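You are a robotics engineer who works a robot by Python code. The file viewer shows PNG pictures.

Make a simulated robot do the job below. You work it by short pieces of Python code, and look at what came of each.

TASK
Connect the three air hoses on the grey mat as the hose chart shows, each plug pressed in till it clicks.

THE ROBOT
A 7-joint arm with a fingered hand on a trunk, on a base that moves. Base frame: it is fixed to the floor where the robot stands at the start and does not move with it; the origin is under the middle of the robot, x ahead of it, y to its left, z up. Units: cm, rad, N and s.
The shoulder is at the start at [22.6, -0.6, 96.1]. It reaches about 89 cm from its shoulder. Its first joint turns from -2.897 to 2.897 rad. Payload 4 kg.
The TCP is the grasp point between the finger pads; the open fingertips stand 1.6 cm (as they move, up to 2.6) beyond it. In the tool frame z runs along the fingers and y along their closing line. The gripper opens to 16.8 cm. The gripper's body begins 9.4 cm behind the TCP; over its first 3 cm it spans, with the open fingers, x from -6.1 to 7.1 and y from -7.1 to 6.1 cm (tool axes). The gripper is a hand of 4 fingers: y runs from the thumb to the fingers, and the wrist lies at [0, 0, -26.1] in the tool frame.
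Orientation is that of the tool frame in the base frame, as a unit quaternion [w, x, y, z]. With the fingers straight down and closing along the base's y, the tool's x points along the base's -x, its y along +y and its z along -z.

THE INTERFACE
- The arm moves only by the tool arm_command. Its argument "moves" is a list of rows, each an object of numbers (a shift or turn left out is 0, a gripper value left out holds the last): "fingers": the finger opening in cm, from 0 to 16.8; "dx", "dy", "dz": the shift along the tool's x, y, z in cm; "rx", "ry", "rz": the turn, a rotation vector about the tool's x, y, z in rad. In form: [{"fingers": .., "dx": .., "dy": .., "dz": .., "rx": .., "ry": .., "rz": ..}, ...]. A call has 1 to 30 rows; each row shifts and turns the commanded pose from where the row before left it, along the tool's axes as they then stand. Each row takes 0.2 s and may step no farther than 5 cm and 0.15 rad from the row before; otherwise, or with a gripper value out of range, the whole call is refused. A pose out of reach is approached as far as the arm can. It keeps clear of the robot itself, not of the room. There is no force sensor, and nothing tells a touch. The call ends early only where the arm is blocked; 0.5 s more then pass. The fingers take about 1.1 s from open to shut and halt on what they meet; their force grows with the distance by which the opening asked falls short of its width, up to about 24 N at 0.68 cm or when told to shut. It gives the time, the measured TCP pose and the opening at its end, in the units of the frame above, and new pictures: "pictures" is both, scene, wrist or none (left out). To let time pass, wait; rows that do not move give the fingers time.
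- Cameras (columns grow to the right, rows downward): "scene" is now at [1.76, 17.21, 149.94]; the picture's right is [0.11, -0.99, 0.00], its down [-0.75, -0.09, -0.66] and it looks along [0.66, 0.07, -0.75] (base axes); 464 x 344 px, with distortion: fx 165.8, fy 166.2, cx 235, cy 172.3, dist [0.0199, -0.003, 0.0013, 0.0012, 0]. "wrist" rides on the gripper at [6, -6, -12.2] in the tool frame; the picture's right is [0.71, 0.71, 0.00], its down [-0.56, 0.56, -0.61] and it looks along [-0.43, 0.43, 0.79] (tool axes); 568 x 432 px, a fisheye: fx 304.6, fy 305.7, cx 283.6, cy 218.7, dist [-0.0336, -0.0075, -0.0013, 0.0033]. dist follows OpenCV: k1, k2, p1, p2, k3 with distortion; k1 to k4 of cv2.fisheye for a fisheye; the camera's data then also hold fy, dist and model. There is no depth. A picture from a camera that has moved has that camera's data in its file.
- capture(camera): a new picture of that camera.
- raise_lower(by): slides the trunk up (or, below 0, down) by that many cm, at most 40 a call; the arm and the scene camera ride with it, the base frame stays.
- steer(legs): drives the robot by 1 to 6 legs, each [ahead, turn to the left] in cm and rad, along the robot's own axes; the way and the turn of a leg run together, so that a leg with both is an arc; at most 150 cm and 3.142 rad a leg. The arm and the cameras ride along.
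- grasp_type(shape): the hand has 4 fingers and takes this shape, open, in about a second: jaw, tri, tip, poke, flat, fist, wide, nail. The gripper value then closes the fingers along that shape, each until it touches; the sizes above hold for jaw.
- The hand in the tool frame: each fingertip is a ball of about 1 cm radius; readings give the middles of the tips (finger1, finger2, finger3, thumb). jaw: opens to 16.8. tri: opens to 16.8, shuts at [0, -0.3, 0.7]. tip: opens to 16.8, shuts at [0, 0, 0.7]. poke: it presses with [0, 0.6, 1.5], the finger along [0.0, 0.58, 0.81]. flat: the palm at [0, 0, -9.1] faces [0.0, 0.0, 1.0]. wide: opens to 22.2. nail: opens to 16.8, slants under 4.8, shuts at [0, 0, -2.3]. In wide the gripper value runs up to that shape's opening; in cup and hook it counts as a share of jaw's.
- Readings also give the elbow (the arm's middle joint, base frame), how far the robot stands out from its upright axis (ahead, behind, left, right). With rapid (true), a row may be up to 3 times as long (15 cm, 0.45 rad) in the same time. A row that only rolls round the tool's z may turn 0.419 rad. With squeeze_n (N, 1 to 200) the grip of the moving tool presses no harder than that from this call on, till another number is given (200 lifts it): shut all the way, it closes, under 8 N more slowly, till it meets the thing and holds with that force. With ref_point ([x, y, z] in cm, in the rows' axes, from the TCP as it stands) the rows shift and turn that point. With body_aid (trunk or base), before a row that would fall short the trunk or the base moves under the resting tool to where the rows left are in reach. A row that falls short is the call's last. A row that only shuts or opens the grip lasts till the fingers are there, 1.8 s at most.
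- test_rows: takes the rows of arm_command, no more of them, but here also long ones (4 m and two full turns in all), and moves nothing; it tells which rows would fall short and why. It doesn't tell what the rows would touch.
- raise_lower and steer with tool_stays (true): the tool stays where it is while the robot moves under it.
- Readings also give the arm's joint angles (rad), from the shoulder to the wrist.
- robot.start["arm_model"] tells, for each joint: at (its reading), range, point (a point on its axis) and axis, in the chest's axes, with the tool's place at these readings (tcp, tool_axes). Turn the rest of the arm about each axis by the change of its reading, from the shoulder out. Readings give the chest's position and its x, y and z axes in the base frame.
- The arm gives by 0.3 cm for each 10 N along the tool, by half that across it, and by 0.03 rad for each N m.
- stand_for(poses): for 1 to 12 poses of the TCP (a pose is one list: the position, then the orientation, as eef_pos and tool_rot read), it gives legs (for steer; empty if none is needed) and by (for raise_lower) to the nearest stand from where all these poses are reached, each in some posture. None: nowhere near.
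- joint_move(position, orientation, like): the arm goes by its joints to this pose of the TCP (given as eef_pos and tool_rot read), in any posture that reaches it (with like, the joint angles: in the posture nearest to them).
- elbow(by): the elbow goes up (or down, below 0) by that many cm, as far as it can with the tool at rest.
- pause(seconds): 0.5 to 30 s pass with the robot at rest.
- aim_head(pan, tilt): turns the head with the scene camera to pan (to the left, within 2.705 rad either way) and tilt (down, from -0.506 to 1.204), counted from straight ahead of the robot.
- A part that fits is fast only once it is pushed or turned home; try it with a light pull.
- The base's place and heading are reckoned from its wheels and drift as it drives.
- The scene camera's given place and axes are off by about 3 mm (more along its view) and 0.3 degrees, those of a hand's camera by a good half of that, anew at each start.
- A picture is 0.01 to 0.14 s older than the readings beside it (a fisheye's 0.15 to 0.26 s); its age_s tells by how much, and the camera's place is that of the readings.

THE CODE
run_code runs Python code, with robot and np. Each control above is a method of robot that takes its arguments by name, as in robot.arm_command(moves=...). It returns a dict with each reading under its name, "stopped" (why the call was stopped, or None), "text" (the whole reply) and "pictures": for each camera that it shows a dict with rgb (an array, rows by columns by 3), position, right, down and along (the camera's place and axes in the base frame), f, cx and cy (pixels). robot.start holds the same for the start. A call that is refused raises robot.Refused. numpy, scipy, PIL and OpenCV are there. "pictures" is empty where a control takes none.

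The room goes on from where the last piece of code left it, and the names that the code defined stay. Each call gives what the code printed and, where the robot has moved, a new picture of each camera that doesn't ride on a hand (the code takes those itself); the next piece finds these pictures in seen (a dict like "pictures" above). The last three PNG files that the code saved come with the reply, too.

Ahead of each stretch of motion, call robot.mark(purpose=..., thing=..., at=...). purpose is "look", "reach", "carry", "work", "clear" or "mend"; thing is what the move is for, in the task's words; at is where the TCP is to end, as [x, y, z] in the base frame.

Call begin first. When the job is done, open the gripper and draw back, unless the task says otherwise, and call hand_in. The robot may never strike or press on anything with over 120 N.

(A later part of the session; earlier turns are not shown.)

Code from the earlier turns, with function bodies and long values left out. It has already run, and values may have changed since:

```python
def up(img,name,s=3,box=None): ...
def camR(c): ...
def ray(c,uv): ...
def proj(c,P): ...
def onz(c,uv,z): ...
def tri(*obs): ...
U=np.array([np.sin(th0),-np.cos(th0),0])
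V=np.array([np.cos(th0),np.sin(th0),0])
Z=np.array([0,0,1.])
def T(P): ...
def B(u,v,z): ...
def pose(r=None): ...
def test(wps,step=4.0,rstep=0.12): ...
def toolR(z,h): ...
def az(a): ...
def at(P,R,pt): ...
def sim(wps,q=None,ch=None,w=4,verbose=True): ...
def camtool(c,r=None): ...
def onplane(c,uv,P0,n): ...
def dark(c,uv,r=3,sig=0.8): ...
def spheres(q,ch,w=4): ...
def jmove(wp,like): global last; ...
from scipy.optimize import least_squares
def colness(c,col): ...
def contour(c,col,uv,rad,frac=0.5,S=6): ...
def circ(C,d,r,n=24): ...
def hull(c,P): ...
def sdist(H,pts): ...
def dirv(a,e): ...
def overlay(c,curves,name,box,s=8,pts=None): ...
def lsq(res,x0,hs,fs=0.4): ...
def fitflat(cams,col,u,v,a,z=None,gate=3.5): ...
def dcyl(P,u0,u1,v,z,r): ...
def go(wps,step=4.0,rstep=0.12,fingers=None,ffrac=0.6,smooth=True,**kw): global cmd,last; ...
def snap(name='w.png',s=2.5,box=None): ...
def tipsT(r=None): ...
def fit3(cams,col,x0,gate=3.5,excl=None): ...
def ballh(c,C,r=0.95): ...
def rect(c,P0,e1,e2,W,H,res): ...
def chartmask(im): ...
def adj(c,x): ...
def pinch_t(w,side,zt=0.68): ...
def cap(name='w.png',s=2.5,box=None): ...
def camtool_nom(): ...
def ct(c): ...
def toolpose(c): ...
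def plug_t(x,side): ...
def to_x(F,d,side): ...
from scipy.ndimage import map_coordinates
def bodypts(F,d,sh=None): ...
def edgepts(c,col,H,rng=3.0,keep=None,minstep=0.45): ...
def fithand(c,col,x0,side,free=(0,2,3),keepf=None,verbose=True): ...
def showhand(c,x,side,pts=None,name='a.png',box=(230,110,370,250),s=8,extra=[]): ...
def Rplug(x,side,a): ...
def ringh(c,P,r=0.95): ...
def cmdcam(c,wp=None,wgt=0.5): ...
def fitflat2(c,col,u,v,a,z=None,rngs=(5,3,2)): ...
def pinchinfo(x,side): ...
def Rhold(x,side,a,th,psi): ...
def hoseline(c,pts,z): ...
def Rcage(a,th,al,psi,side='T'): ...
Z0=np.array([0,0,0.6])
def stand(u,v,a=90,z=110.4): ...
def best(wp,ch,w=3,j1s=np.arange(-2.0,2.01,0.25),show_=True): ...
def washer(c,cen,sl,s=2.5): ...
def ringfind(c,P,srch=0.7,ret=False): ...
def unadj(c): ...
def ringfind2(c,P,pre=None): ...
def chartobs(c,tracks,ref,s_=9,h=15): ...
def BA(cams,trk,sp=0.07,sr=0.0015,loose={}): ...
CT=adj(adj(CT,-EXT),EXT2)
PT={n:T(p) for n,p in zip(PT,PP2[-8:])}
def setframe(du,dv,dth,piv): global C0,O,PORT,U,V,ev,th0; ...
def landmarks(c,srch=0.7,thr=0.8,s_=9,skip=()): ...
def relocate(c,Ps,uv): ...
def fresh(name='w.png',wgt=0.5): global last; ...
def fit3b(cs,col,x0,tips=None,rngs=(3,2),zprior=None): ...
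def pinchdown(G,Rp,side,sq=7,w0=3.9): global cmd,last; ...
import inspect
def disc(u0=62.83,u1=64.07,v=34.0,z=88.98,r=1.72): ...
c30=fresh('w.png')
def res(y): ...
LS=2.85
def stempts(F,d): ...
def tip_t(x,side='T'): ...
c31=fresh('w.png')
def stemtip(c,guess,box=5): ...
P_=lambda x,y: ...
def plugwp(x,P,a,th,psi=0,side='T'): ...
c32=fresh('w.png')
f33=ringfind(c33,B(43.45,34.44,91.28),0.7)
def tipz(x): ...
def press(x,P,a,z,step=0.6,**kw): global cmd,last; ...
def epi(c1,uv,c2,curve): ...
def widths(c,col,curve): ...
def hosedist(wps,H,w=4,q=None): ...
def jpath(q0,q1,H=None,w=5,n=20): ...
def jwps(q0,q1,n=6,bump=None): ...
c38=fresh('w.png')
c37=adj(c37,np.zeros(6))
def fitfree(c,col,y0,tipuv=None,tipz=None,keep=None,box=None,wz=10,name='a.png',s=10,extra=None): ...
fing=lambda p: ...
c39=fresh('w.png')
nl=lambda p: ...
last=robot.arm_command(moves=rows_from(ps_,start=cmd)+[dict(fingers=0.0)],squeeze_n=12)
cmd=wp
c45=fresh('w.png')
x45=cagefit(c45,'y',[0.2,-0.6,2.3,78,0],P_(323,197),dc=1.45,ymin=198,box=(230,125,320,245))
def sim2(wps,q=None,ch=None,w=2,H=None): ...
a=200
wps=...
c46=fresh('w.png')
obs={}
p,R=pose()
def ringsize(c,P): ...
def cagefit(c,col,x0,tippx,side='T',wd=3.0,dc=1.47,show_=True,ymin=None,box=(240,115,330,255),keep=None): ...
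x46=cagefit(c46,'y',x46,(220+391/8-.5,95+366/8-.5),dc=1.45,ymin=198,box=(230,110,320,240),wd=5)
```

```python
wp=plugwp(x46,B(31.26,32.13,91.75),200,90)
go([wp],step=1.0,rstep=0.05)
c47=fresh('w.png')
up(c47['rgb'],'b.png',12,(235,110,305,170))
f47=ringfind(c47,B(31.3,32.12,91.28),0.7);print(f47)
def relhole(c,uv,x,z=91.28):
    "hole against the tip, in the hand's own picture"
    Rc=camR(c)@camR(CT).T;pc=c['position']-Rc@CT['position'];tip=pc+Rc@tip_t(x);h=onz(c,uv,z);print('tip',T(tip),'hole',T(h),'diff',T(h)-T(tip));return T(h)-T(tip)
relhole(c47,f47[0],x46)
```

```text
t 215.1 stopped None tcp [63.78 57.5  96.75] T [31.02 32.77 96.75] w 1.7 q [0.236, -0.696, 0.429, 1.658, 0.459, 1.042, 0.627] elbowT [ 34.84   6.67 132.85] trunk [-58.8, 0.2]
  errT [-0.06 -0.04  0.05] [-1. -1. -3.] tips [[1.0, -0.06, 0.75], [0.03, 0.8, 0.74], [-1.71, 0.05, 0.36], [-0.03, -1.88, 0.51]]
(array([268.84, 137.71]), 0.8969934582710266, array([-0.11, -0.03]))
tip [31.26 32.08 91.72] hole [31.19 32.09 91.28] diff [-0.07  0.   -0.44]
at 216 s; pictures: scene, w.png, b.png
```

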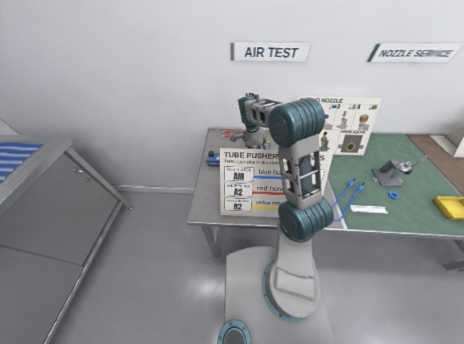

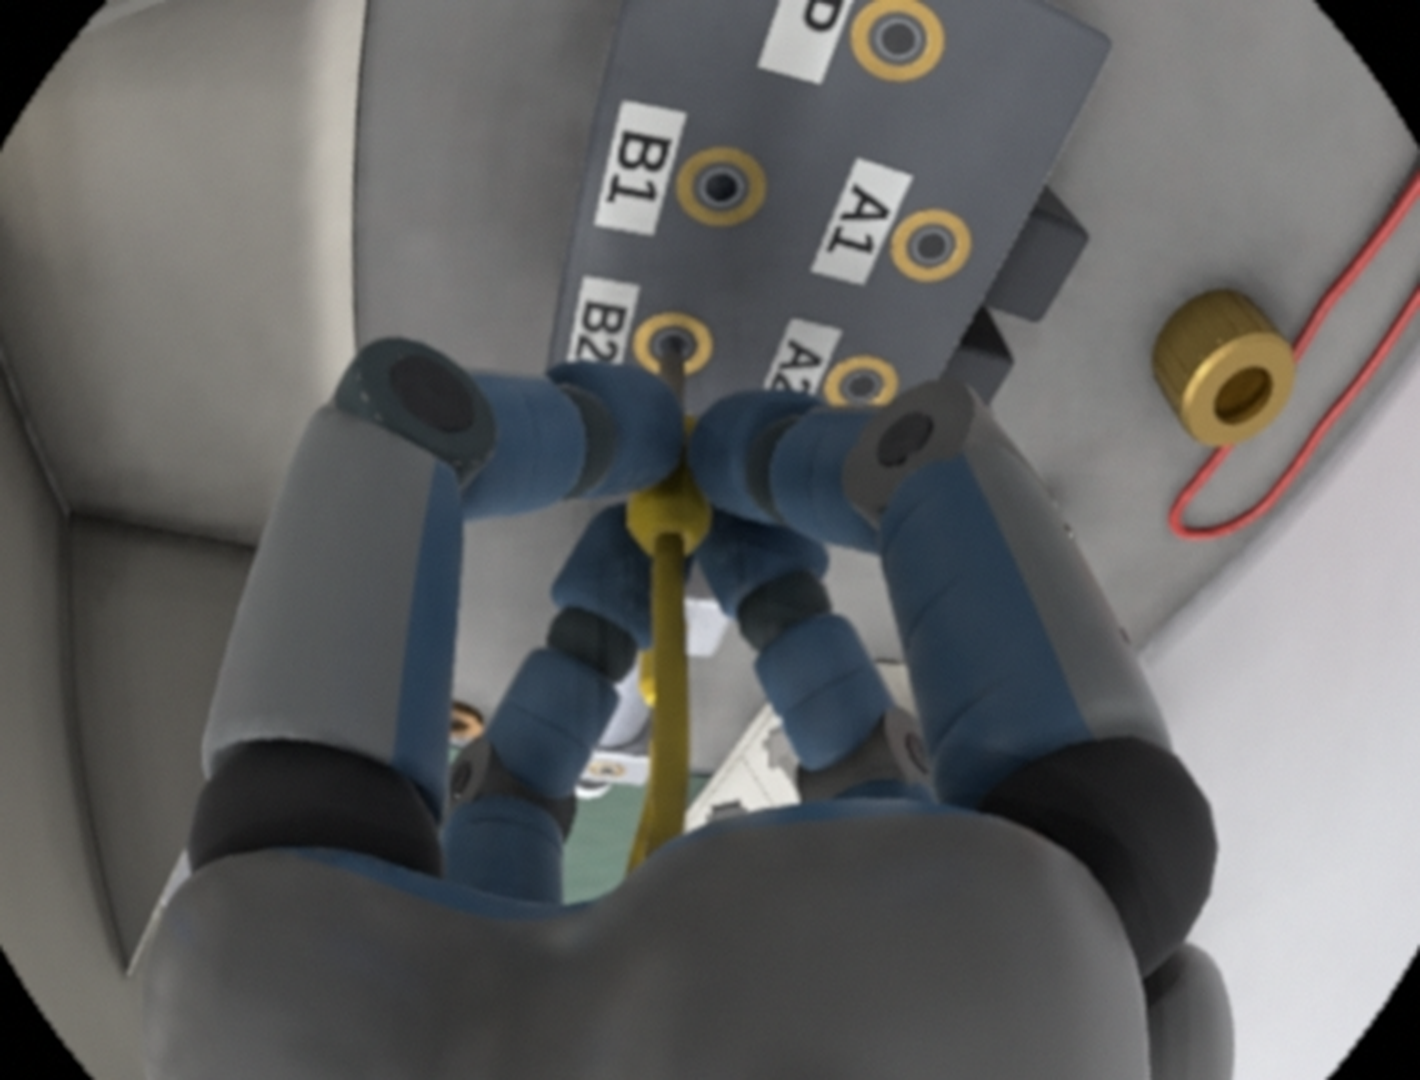

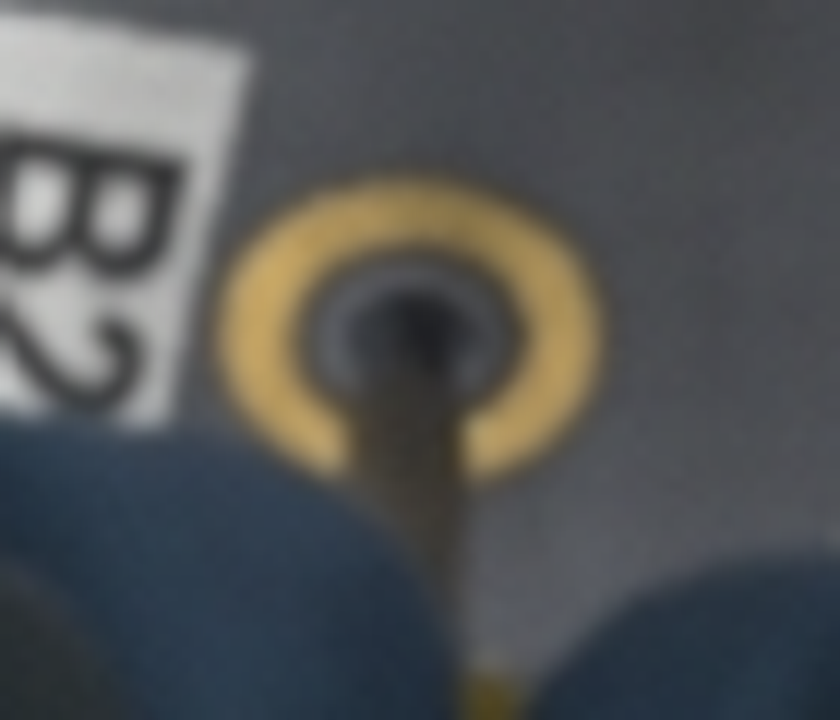

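```python
Pi=(31.19,32.12)
robot.mark(purpose='work',thing='yellow hose, plug into valve B2',at=[float(x) for x in plugwp(x46,B(*Pi,88.4),200,90)[0]])
e=press(x46,Pi,200,89.9,squeeze_n=24)
if e[2]<0.6:
    Pi=(Pi[0]+0.6*(e[0]+0.06),Pi[1]+0.6*(e[1]+0.04))
    e=press(x46,Pi,200,87.45,step=0.6)
c48=fresh('w.png');print(tipz(x46),last['fingertips'])
up(c48['rgb'],'b.png',8,(220,95,330,245))
```

```text
z 89.9 tip [31.15 32.09 90.15] err [-0.04 -0.03  0.25] [ 0.  1. -1.] None [[1.0, -0.06, 0.75], [0.03, 0.8, 0.74], [-1.71, 0.05, 0.36], [-0.03, -1.88, 0.51]]
z 87.45 tip [31.1  32.1  88.58] err [-0.09 -0.05  1.13] [ 4. -4.  0.] None [[1.0, -0.06, 0.75], [0.03, 0.8, 0.74], [-1.71, 0.05, 0.36], [-0.07, -1.89, 0.42]]
[31.1  32.1  88.57] [[1.0, -0.06, 0.75], [0.03, 0.8, 0.74], [-1.71, 0.05, 0.36], [-0.07, -1.89, 0.42]]
at 219 s; pictures: scene, w.png, b.png
```

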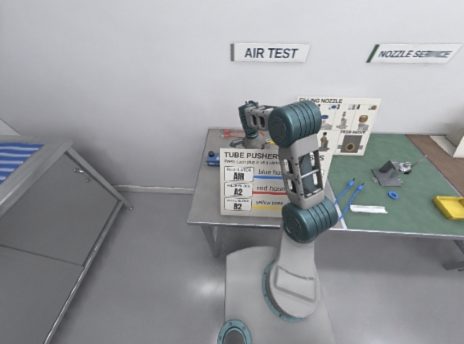

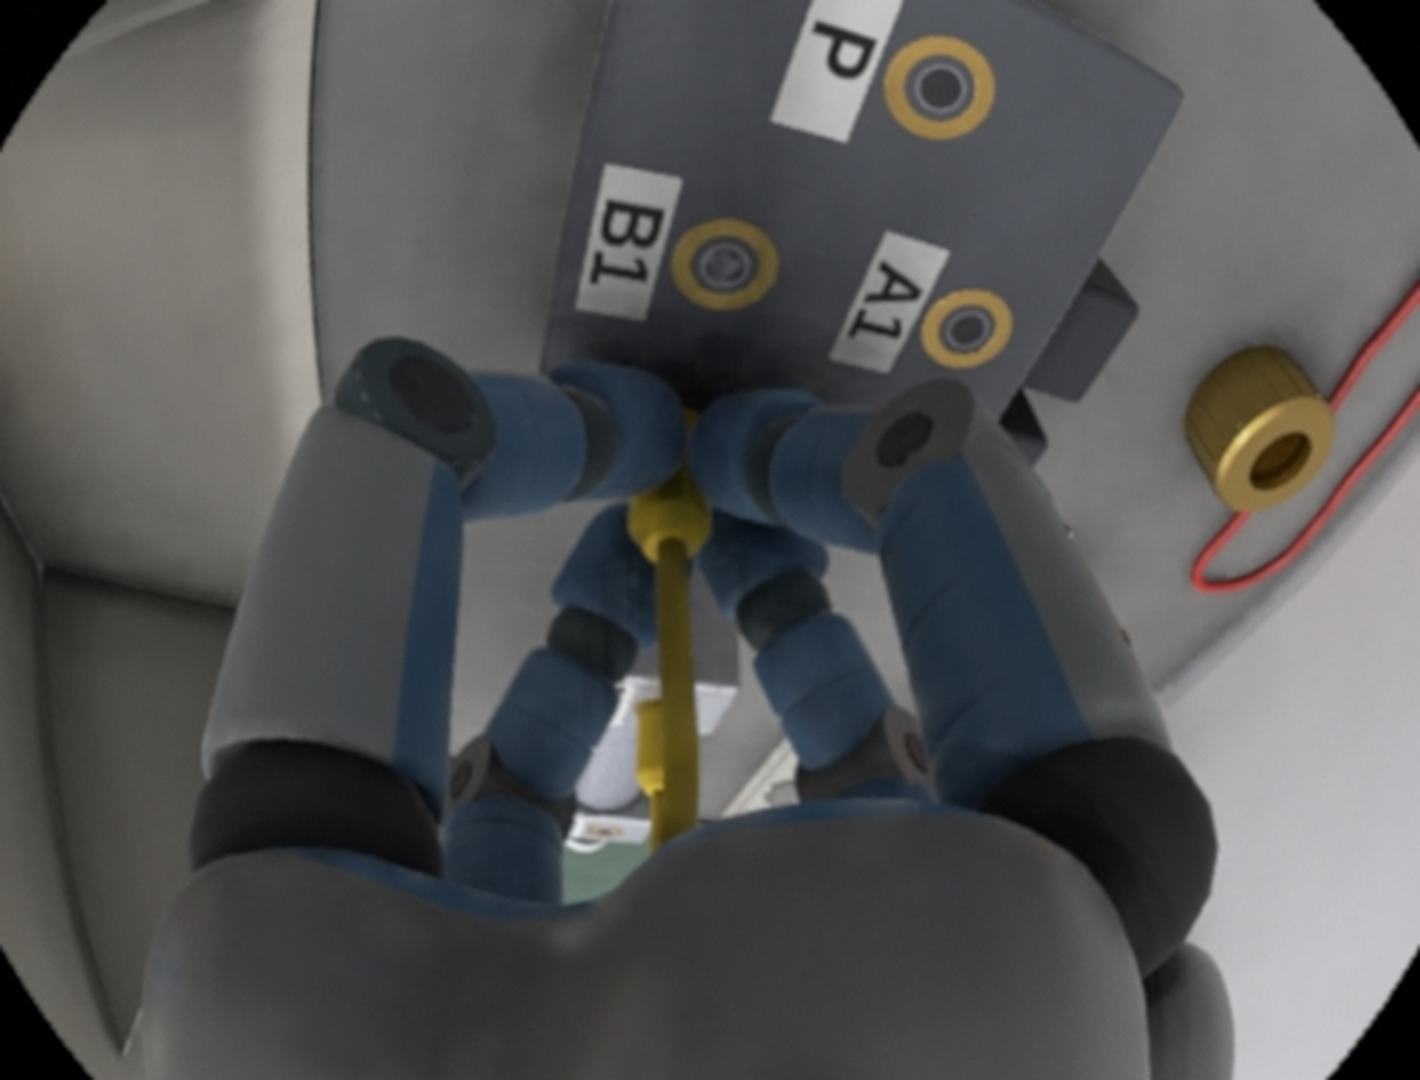

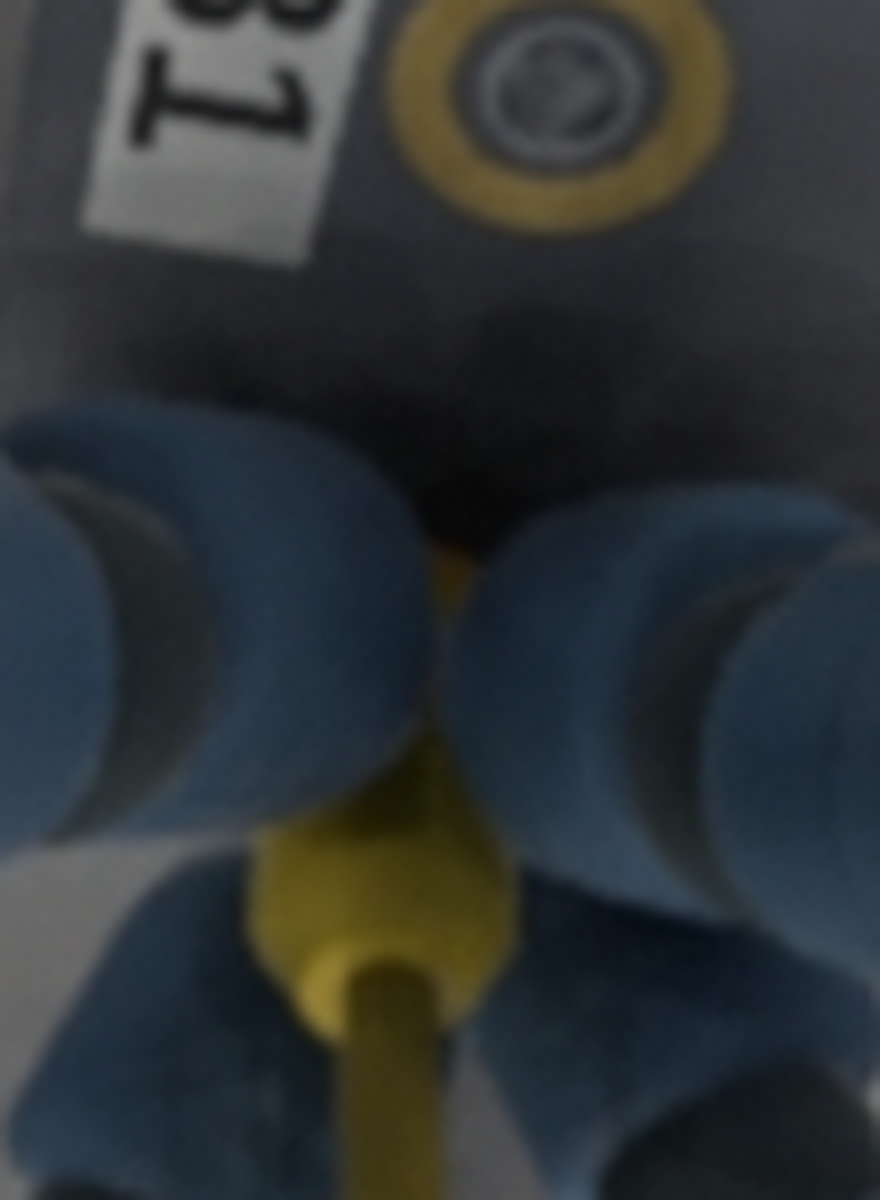

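```python
Pi=(31.15,32.12)
e=press(x46,Pi,200,87.15,step=0.3)
zb=tipz(x46)[2]
e=press(x46,Pi,200,zb+0.75,step=0.6)
c49=fresh('w.png');print(tipz(x46),last['fingertips'])
up(c49['rgb'],'b.png',8,(220,95,330,245))
for c_ in (c48,c49): print(ringfind(c_,B(26.8,32.1,91.28),0.7)[0],ringfind(c_,B(22.4,34.5,91.28),0.7)[0])
```

```text
z 87.15 tip [31.16 32.12 88.45] err [ 0.02 -0.03  1.3 ] [ 4. -7. -4.] None [[0.84, 0.03, 0.72], [0.03, 0.8, 0.74], [-1.71, 0.05, 0.36], [-0.03, -1.8, 0.48]]
z 89.19853885392638 tip [31.18 31.98 88.74] err [ 0.03 -0.12 -0.46] [-1.  3.  2.] None [[1.06, -0.02, 0.74], [0.03, 0.8, 0.74], [-1.65, -0.02, 0.52], [-0.03, -1.94, 0.5]]
[31.19 32.   88.73] [[1.06, -0.02, 0.74], [0.03, 0.8, 0.74], [-1.65, -0.02, 0.52], [-0.03, -1.94, 0.5]]
[289.72 106.08] [375.92  35.15]
[290.69 104.3 ] [376.72  34.32]
at 222 s; pictures: scene, w.png, b.png
```

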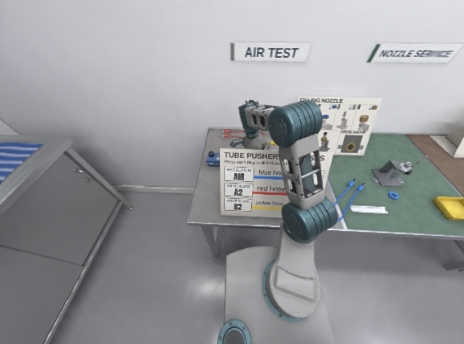

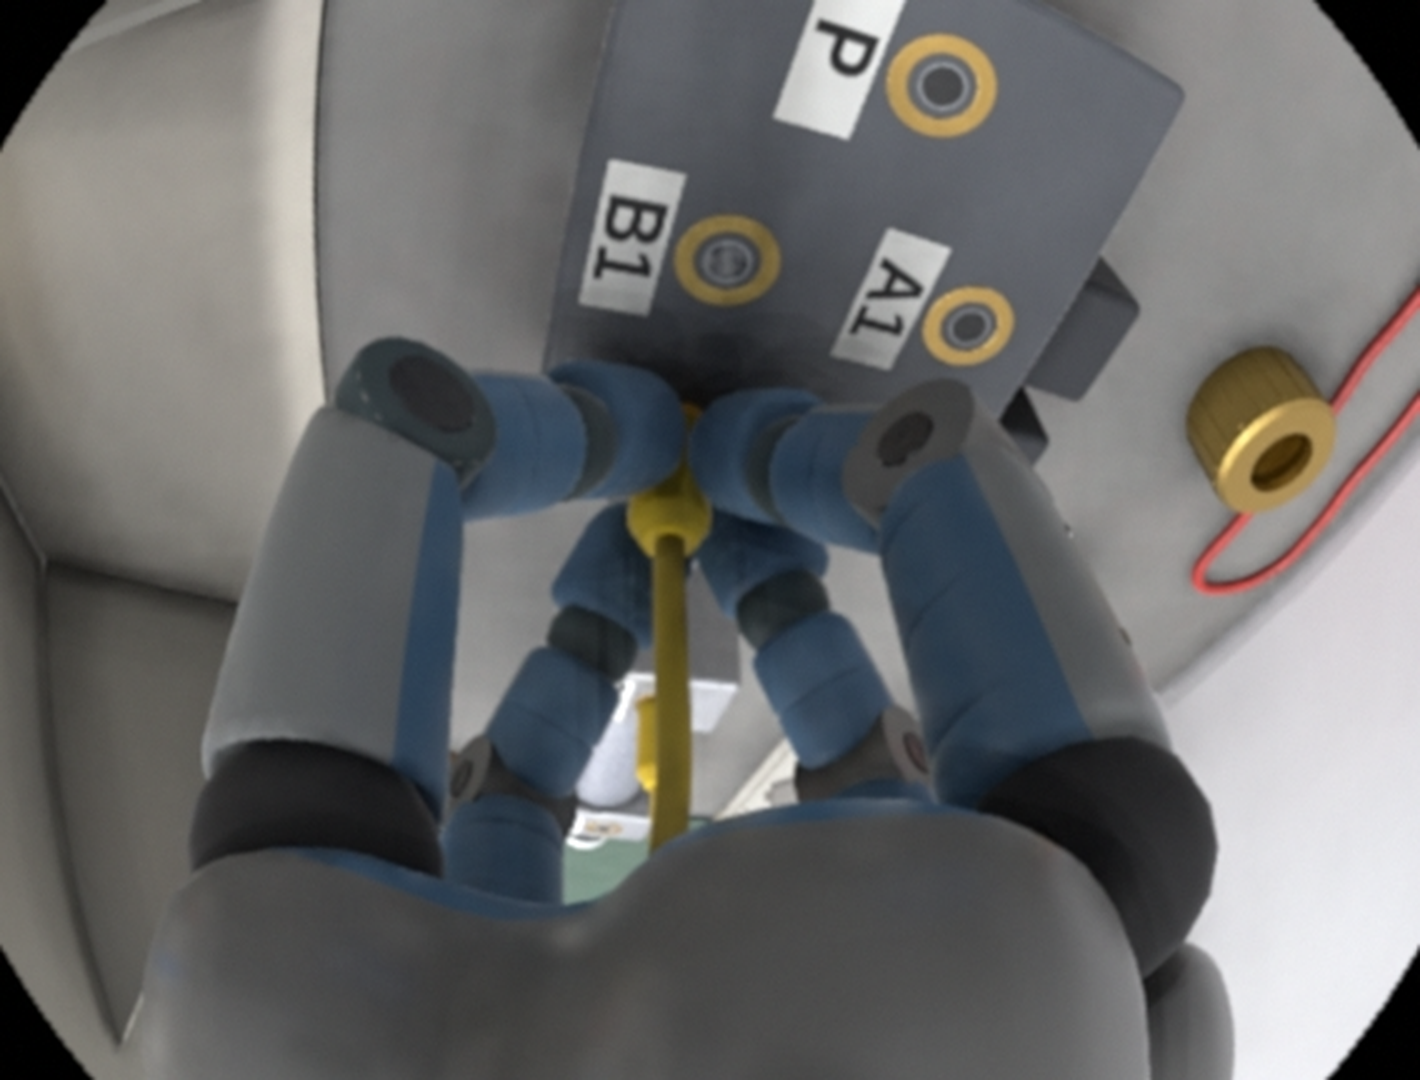

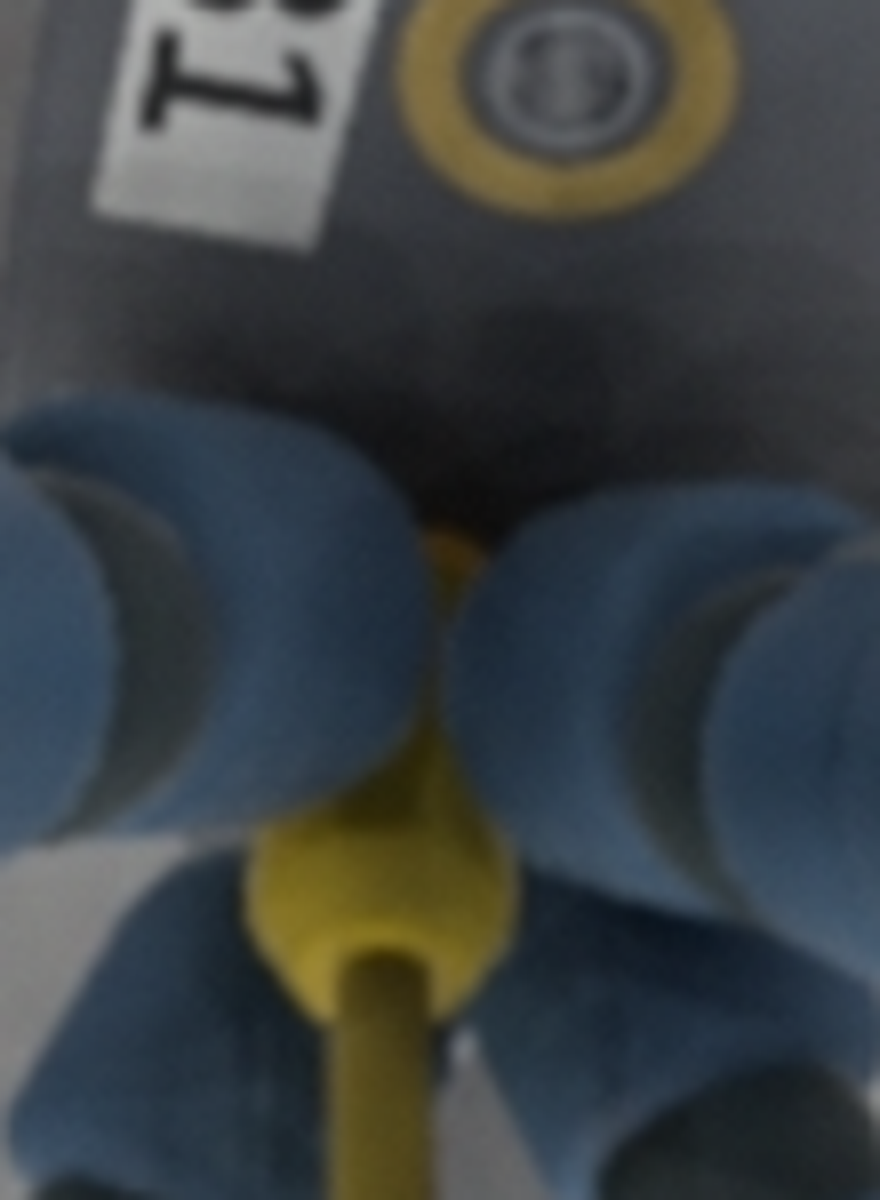

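```python
p0,R0=cmd
wps=[(p0+0.7*Z,R0),(p0+5.5*Z+1.5*az(200),R0),at(B(24,32.5,106),toolR(dirv(50,-66),az(190)),Z0)]
q=sim2(wps,w=8)
```

```text
[31.  32.8 94.8] q [ 0.29 -0.76  0.48  1.66  0.42  1.    0.68] err 0.00 marg 0.91 sv 9.2 dq 0.03 [(2.1, 'valve', 'dist'), (5.5, 'chart1', 'J5'), (6.6, 'pusher', 'dist')]
[29.6 32.3 99.6] q [ 0.24 -0.75  0.41  1.58  0.55  1.14  0.58] err 0.02 marg 0.87 sv 7.2 dq 0.04 [(2.9, 'valve', 'dist'), (5.8, 'chart1', 'palm'), (7.3, 'pusher', 'dist')]
[ 23.8  32.3 106.5] q [ 0.06 -0.82  0.3   1.57  0.94  1.04  0.58] err 0.02 marg 0.53 sv 6.3 dq 0.09 [(4.5, 'chart1', 'palm'), (7.4, 'valve', 'dist'), (9.2, 'table', 'link1')]
at 222 s; pictures: none, as the robot has not moved
```

```python
wps=[(p0+0.5*Z,R0),(p0+5.5*Z+1.2*az(190),R0),at(B(26,34.5,105),toolR(dirv(55,-66),az(185)),Z0)]
robot.mark(purpose='clear',thing='yellow hose, plug in B2',at=[float(x) for x in wps[-1][0]])
last=robot.arm_command(moves=[dict(dz=0.4,fingers=4.5)],squeeze_n=200);cmd=(p0+0.4*R0[:,2],R0)
go(wps,step=3.0,rstep=0.09,fingers=9,ffrac=0.4)
c50=fresh('w.png')
```

```text
t 224.6 stopped None tcp [ 63.29  62.88 105.61] T [ 25.85  34.35 105.61] w 8.91 q [0.133, -0.81, 0.286, 1.618, 0.778, 0.979, 0.744] elbowT [ 33.23   2.43 134.74] trunk [-58.8, 0.2]
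  errT [-0.01  0.05  0.06] [5. 2. 4.] tips [[5.37, 0.0, 0.69], [0.0, 5.36, 0.73], [-5.39, -0.02, 0.7], [-0.05, -5.44, 0.71]]
at 225 s; pictures: scene, w.png
```

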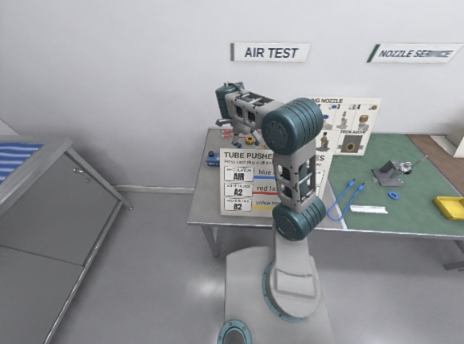

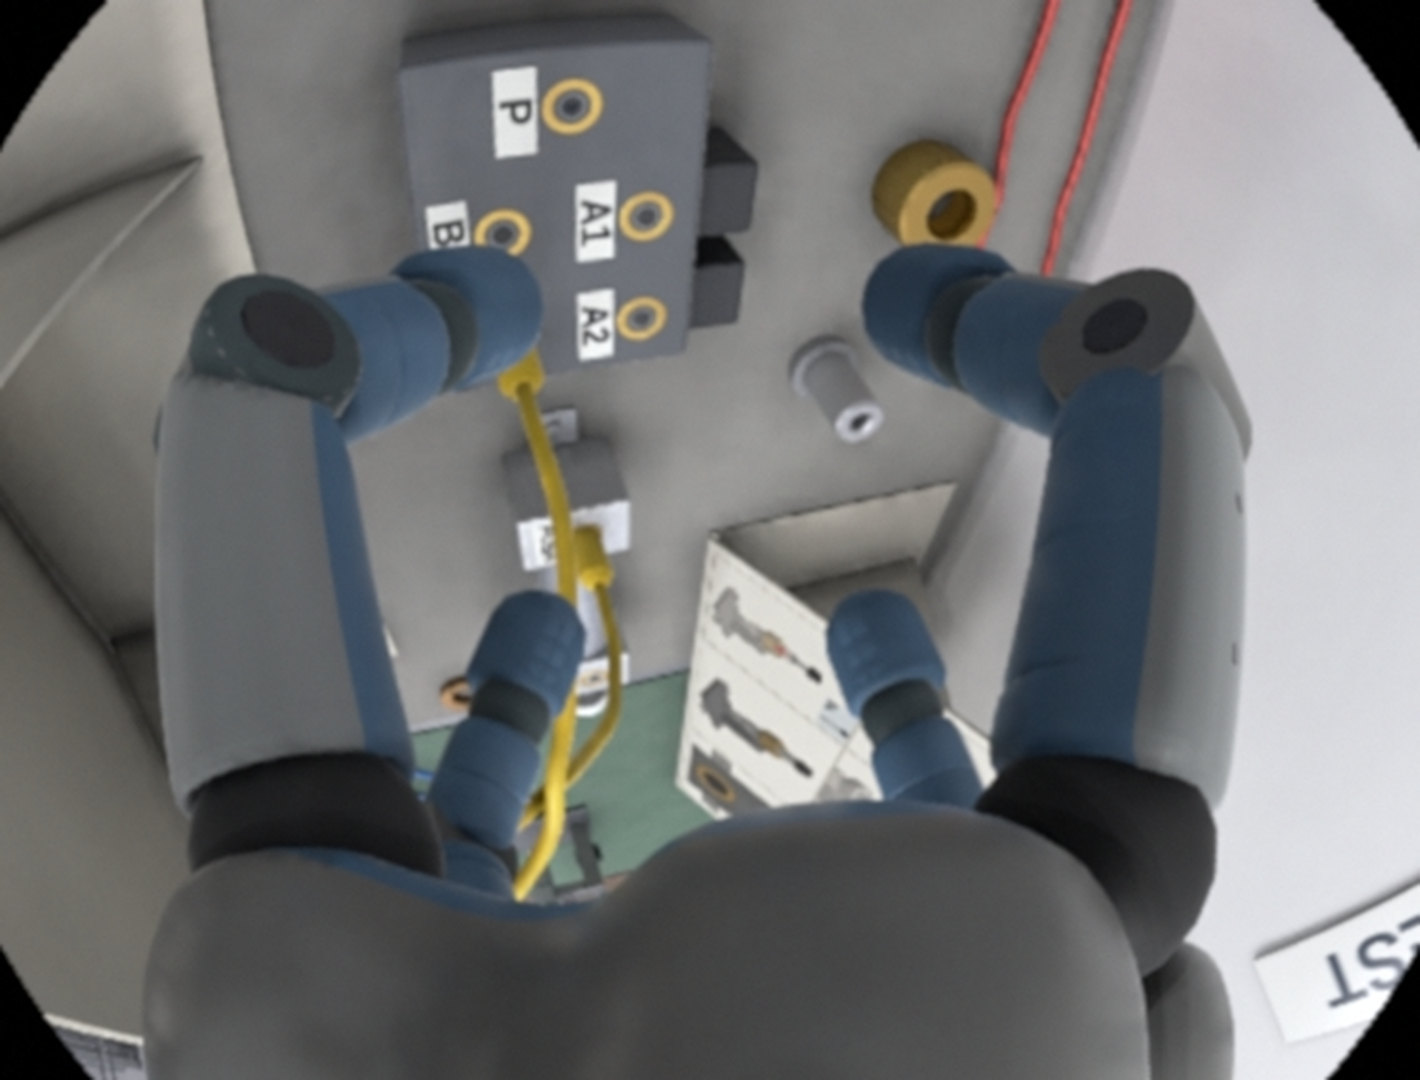

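```python
s=seen['scene']
up(s['rgb'],'s.png',7,(200,100,400,240))
for cv_ in ([(210,158),(219,180),(225,203),(227,235)],[(226,285),(221,320),(220,335),(208,357)],[(240,236),(246,265),(246,285),(235,307)]):
    for m,w,w2 in widths(c50,'y',cv_): d=0.55*305/w2;print(m,w,round(w2,1),'dist %.1f'%d,T(c50['position']+d*ray(c50,m)))
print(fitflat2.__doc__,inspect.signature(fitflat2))
yb1=fitfree(c39,'b',[79.2,23.2,87.27,43,0],None,87.1,name='a.png',box=(455,110,535,200),extra=lambda F,d:[10*(F[2]-87.25)])
yb2=fitfree(c39,'b',[82.8,21.2,87.27,43,0],None,87.1,name='b.png',box=(455,110,535,200),extra=lambda F,d:[10*(F[2]-87.25)])
```

```text
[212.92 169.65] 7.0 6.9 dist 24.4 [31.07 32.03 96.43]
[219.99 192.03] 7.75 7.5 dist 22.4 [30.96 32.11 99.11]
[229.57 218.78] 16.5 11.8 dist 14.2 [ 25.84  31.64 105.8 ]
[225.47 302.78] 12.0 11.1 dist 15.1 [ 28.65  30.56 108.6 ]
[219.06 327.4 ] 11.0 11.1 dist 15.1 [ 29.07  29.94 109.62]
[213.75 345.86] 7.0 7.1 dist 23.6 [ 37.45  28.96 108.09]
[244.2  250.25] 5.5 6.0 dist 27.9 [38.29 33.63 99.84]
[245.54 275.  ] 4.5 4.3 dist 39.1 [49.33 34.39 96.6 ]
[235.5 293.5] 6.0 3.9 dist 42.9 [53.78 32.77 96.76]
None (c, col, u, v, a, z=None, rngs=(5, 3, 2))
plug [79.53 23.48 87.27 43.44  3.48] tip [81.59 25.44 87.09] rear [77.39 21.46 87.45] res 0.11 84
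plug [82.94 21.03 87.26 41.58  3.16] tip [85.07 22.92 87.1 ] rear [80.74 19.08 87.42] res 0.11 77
at 225 s; pictures: s.png, a.png, b.png
```

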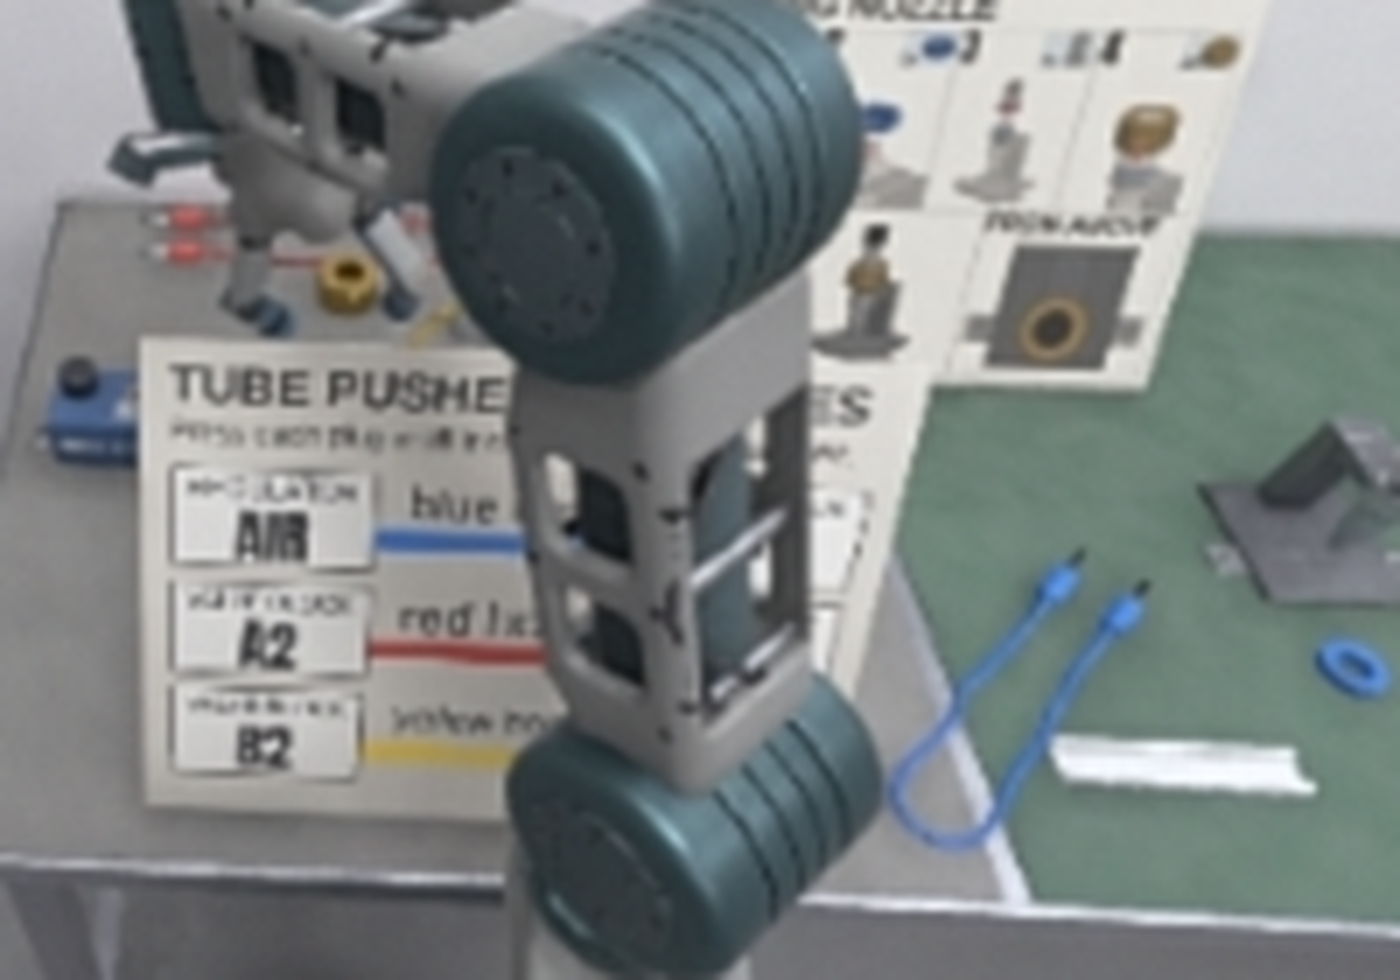

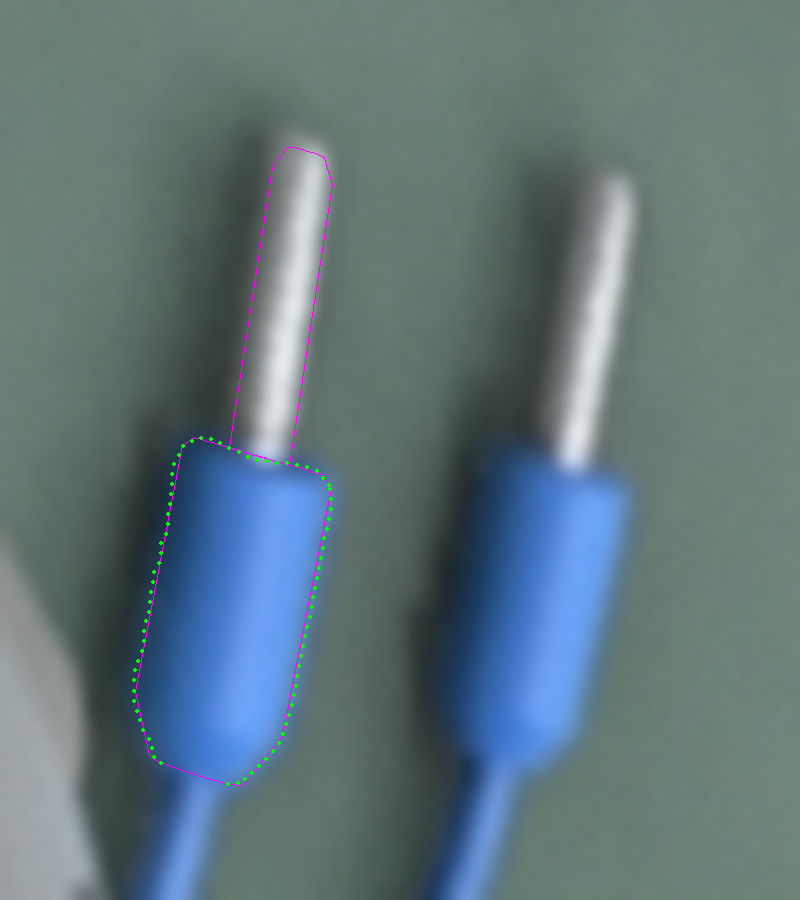

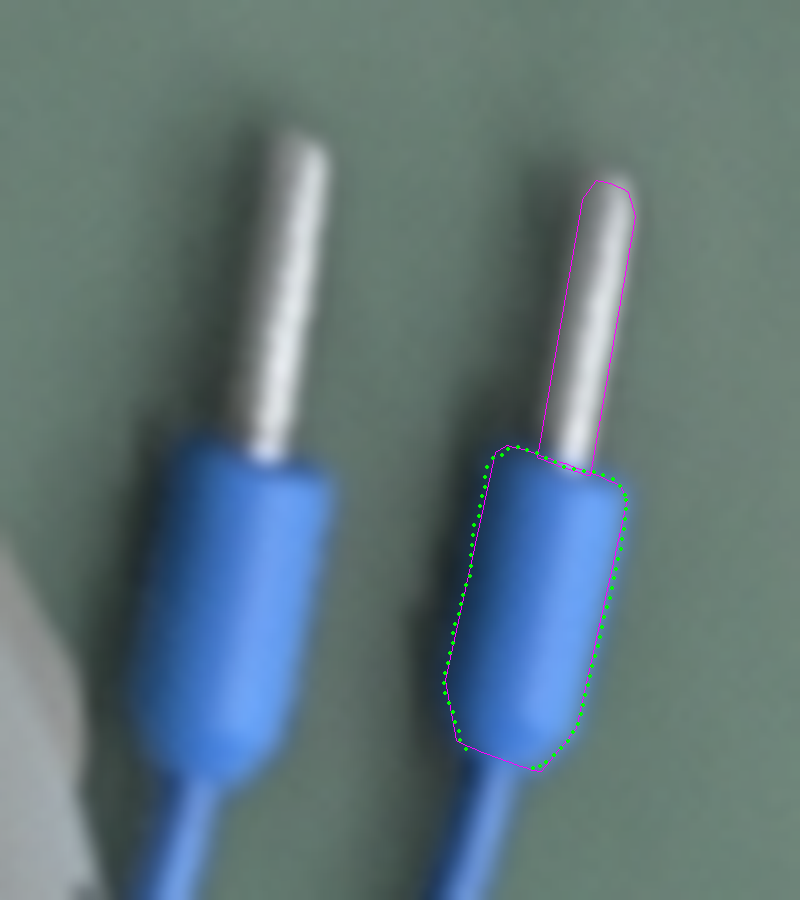

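```python
YL=[(31.2,32.1,91.3),(31.2,32.1,99),(32,31,106),(37,29,110),(45,25,110),(50,25,107),(49,32,104),(45,34,100),(43.3,34.4,95)]
Rp=Rcage(43.4,0,55,0)
Fb=B(79.53,23.48,87.26);db=az(43.4)
PINo=pinch_t(2.2,'T');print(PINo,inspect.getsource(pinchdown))
Gp=Fb-2.05*db
hov=at(Gp+4.0*Z,Rp,PINo)
wps=[at(B(29,44,106.5),toolR(dirv(80,-62),az(165)),Z0),at(B(47,46,106.5),toolR(dirv(85,-60),az(120)+.3*Z),Z0),at(B(68,39,104),toolR(dirv(70,-55),az(75)+.5*Z),Z0),at(B(80,28,98),Rcage(50,8,55,0),Z0),hov,at(Gp,Rp,PINo)]
q=sim2(wps,w=5,H=[YL])
```

```text
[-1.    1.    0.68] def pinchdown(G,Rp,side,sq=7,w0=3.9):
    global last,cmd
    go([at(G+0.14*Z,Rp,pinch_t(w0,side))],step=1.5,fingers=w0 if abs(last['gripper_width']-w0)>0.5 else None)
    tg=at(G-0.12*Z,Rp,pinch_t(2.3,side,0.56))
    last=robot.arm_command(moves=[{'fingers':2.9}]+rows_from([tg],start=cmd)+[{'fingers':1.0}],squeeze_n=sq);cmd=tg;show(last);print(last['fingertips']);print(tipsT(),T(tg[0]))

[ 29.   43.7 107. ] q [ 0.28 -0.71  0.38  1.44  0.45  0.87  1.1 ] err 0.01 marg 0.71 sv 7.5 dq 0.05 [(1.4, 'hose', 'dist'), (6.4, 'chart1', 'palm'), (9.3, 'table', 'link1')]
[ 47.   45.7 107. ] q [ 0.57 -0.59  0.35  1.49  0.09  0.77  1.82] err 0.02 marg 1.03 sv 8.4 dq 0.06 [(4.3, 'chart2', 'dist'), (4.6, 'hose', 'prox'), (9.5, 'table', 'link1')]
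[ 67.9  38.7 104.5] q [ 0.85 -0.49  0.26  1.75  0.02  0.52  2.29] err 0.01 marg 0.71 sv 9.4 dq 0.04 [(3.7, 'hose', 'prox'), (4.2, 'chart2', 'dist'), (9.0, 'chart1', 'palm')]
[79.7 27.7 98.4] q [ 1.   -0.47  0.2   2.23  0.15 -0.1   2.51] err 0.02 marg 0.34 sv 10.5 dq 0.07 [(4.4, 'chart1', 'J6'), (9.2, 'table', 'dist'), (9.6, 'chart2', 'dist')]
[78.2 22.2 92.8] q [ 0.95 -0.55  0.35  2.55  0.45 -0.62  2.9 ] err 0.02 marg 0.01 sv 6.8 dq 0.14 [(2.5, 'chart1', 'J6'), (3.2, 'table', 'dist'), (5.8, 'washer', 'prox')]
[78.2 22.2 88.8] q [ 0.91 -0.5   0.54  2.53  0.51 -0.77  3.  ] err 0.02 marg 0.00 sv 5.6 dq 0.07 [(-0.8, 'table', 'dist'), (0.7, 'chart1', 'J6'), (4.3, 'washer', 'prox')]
at 225 s; pictures: none, as the robot has not moved
```

```python
for a_,al in ((43.4,45),(50,48),(50,42),(55,50)):
    print(a_,al)
    Rp=Rcage(a_,0,al,0);hov=at(Gp+4.0*Z,Rp,PINo)
    wps=[at(B(27,44.5,106.5),toolR(dirv(80,-62),az(165)),Z0),at(B(47,46,106.5),toolR(dirv(85,-60),az(120)+.3*Z),Z0),at(B(68,39,104),toolR(dirv(70,-55),az(75)+.5*Z),Z0),at(B(79,27,97),Rcage(a_+4,5,al,0),Z0),hov,at(Gp,Rp,PINo)]
    q=sim(wps[:4],verbose=False);sim2(wps[4:],q=q,w=4)
```

```text
43.4 45
[78.4 22.4 92.7] q [ 0.98 -0.49  0.25  2.43  0.26 -0.28  2.69] err 0.00 marg 0.14 sv 10.2 dq 0.09 [(3.5, 'chart1', 'J6'), (3.8, 'table', 'dist'), (6.8, 'washer', 'prox')]
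[78.4 22.4 88.7] q [ 0.97 -0.48  0.41  2.42  0.28 -0.43  2.74] err 0.01 marg 0.14 sv 9.3 dq 0.05 [(-0.2, 'table', 'dist'), (1.9, 'chart1', 'J6'), (4.7, 'washer', 'prox')]
50 48
[78.3 22.4 92.8] q [ 1.05 -0.5   0.26  2.47  0.15 -0.41  2.54] err 0.00 marg 0.10 sv 9.5 dq 0.10 [(3.7, 'table', 'dist'), (5.2, 'chart1', 'J6'), (6.9, 'washer', 'prox')]
[78.3 22.4 88.8] q [ 1.04 -0.49  0.43  2.46  0.16 -0.57  2.57] err 0.01 marg 0.10 sv 8.5 dq 0.06 [(-0.3, 'table', 'dist'), (3.6, 'chart1', 'J6'), (5.1, 'washer', 'prox')]
50 42
[78.4 22.5 92.7] q [ 1.06 -0.49  0.24  2.38  0.11 -0.2   2.5 ] err 0.00 marg 0.19 sv 11.0 dq 0.10 [(3.9, 'table', 'dist'), (5.7, 'chart1', 'J6'), (7.3, 'washer', 'prox')]
[78.4 22.5 88.7] q [ 1.05 -0.48  0.39  2.38  0.12 -0.35  2.52] err 0.01 marg 0.18 sv 10.3 dq 0.05 [(-0.1, 'table', 'dist'), (4.3, 'chart1', 'J6'), (5.3, 'washer', 'prox')]
55 50
[78.3 22.4 92.8] q [ 1.12 -0.52  0.28  2.48  0.04 -0.49  2.4 ] err 0.00 marg 0.09 sv 9.1 dq 0.10 [(3.6, 'table', 'dist'), (6.6, 'chart1', 'J6'), (7.2, 'washer', 'prox')]
[78.3 22.4 88.8] q [ 1.12 -0.51  0.45  2.46  0.04 -0.64  2.41] err 0.01 marg 0.09 sv 8.1 dq 0.06 [(-0.4, 'table', 'dist'), (5.0, 'chart1', 'J6'), (5.5, 'washer', 'prox')]
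at 225 s; pictures: none, as the robot has not moved
```

```python
Rp=Rcage(47,0,47,0);hov=at(Gp+3.5*Z,Rp,PINo)
wps=[at(B(26,44.5,106),toolR(dirv(80,-62),az(170)),Z0),at(B(47,46.5,106.5),toolR(dirv(85,-60),az(120)+.3*Z),Z0),at(B(68,39,104),toolR(dirv(70,-55),az(75)+.5*Z),Z0),at(B(79,27,97),Rcage(52,5,47,0),Z0),hov]
print(test(wps))
robot.mark(purpose='reach',thing='blue hose, first plug',at=[float(x) for x in hov[0]])
go(wps,step=4.2,rstep=0.13,fingers=4.0,ffrac=0.2)
c51=fresh('w.png')
```

```text
24 every row is in reach
fingertips at the last pose, as now bent (base frame): [[73.3, 4.9, 94.6], [68.4, 6.8, 89.0], [71.2, 13.9, 89.0], [76.0, 12.1, 94.6]]
None
t 230.2 stopped None tcp [72.25  9.72 92.05] T [78.46 22.55 92.05] w 4.17 q [0.986, -0.452, 0.278, 2.464, 0.202, -0.396, 2.611] elbowT [ 57.52  -3.63 134.93] trunk [-58.8, 0.2]
  errT [ 0.1   0.14 -0.21] [-0.  1. -2.] tips [[2.9, 0.08, 0.69], [0.05, 2.91, 0.57], [-2.85, 0.0, 0.55], [0.06, -2.83, 0.55]]
at 231 s; pictures: scene, w.png
```

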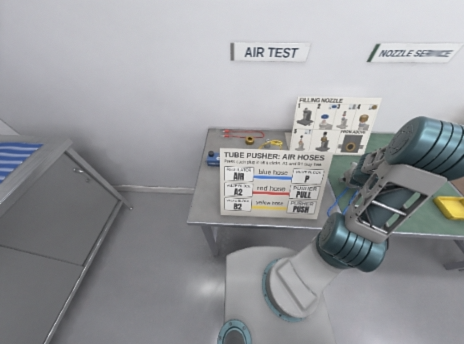

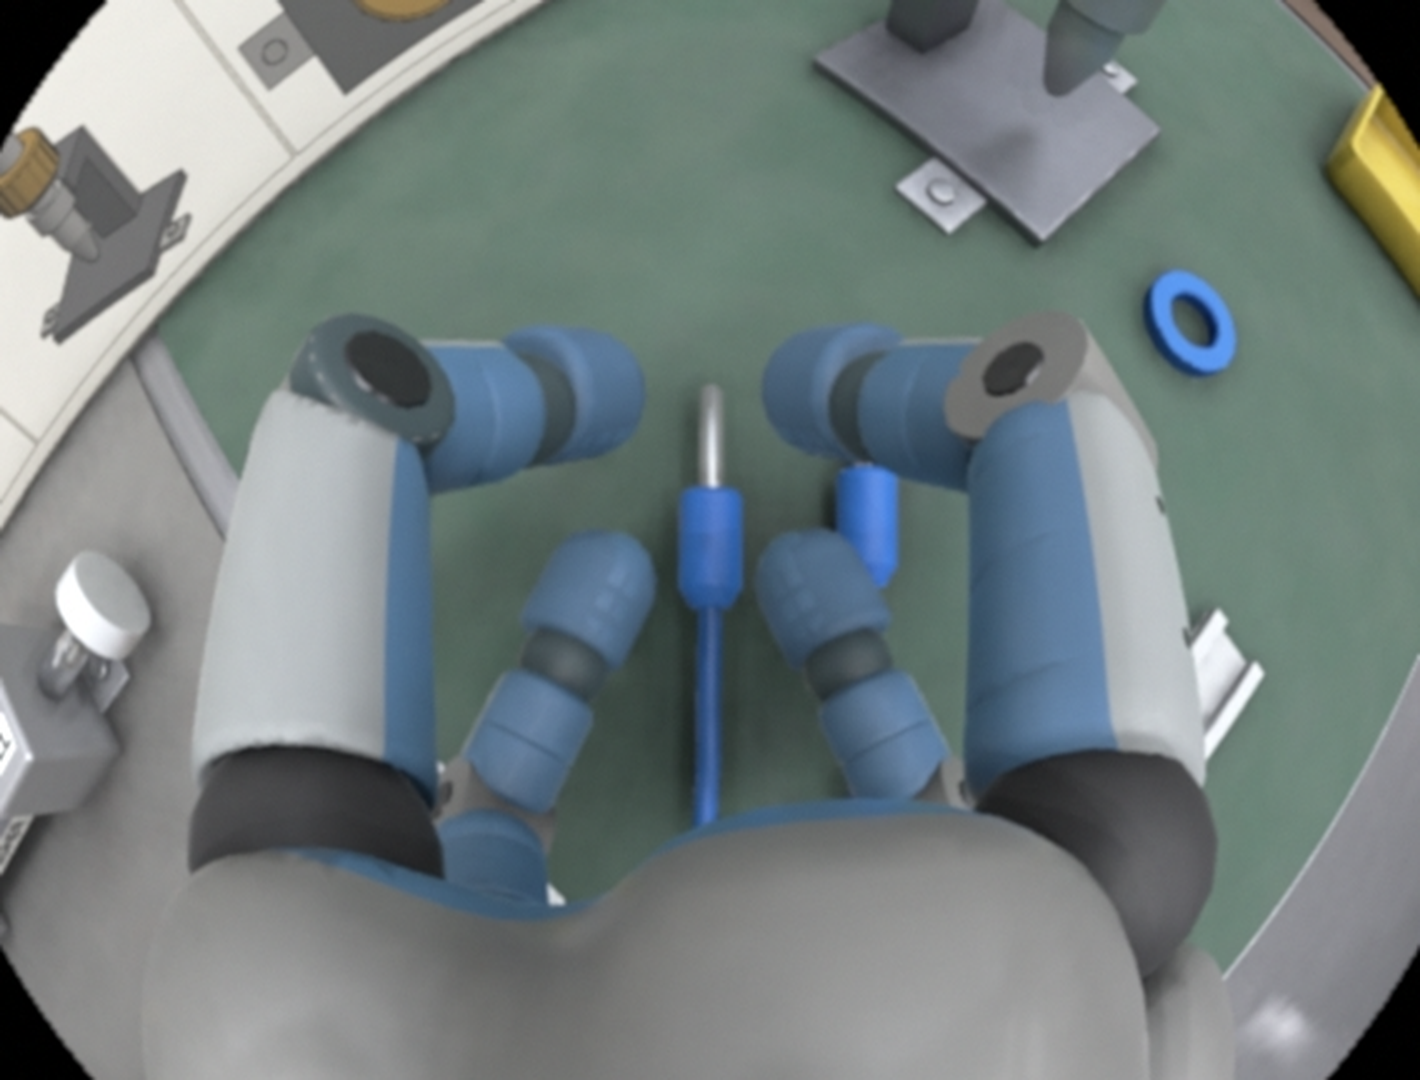

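```python
yb1=fitfree(c51,'b',yb1,np.array([284.2,154.5]),None,extra=lambda F,d:[10*(F[2]-87.26),10*d[2]],box=(240,140,330,260),s=7)
Fb=B(yb1[0],yb1[1],87.29);db=az(yb1[3]);Gp=Fb-2.0*db
print(T(Gp))
robot.mark(purpose='reach',thing='blue hose, first plug',at=[float(x) for x in at(Gp,Rp,PINo)[0]])
pinchdown(Gp,Rp,'T',7,3.7)
c52=fresh('w.png');print(last['fingertips'])
```

```text
plug [79.49 23.4  87.56 46.56 -1.55] tip [81.45 25.47 87.64] rear [77.46 21.26 87.48] res 0.31 123
[78.11 21.95 87.29]
t 231.5 stopped None tcp [72.32  9.47 89.29] T [78.72 22.52 89.29] w 4.17 q [0.981, -0.435, 0.396, 2.443, 0.202, -0.496, 2.62] elbowT [ 58.58  -0.8  133.26] trunk [-58.8, 0.2]
  errT [ 0.04 -0.03 -0.03] [ 0. -1.  0.] tips [[2.9, 0.08, 0.69], [0.05, 2.91, 0.57], [-2.85, 0.0, 0.55], [0.06, -2.83, 0.55]]
t 237.6 stopped None tcp [72.35  9.52 88.95] T [78.68 22.57 88.95] w 2.92 q [0.976, -0.431, 0.414, 2.45, 0.206, -0.524, 2.627] elbowT [ 58.7   -0.67 132.75] trunk [-58.8, 0.2]
[[1.42, 0.02, 0.37], [-0.04, 2.03, 0.5], [-1.99, 0.04, 0.36], [0.01, -1.87, 0.36]]
[[80.07 22.56 89.43]
 [79.28 21.15 87.54]
 [77.19 22.99 87.65]
 [78.52 24.32 89.68]] [78.51 22.37 88.61]
[[1.42, 0.02, 0.37], [-0.04, 2.03, 0.5], [-1.99, 0.04, 0.36], [0.01, -1.87, 0.36]]
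at 239 s; pictures: scene, a.png, w.png
```

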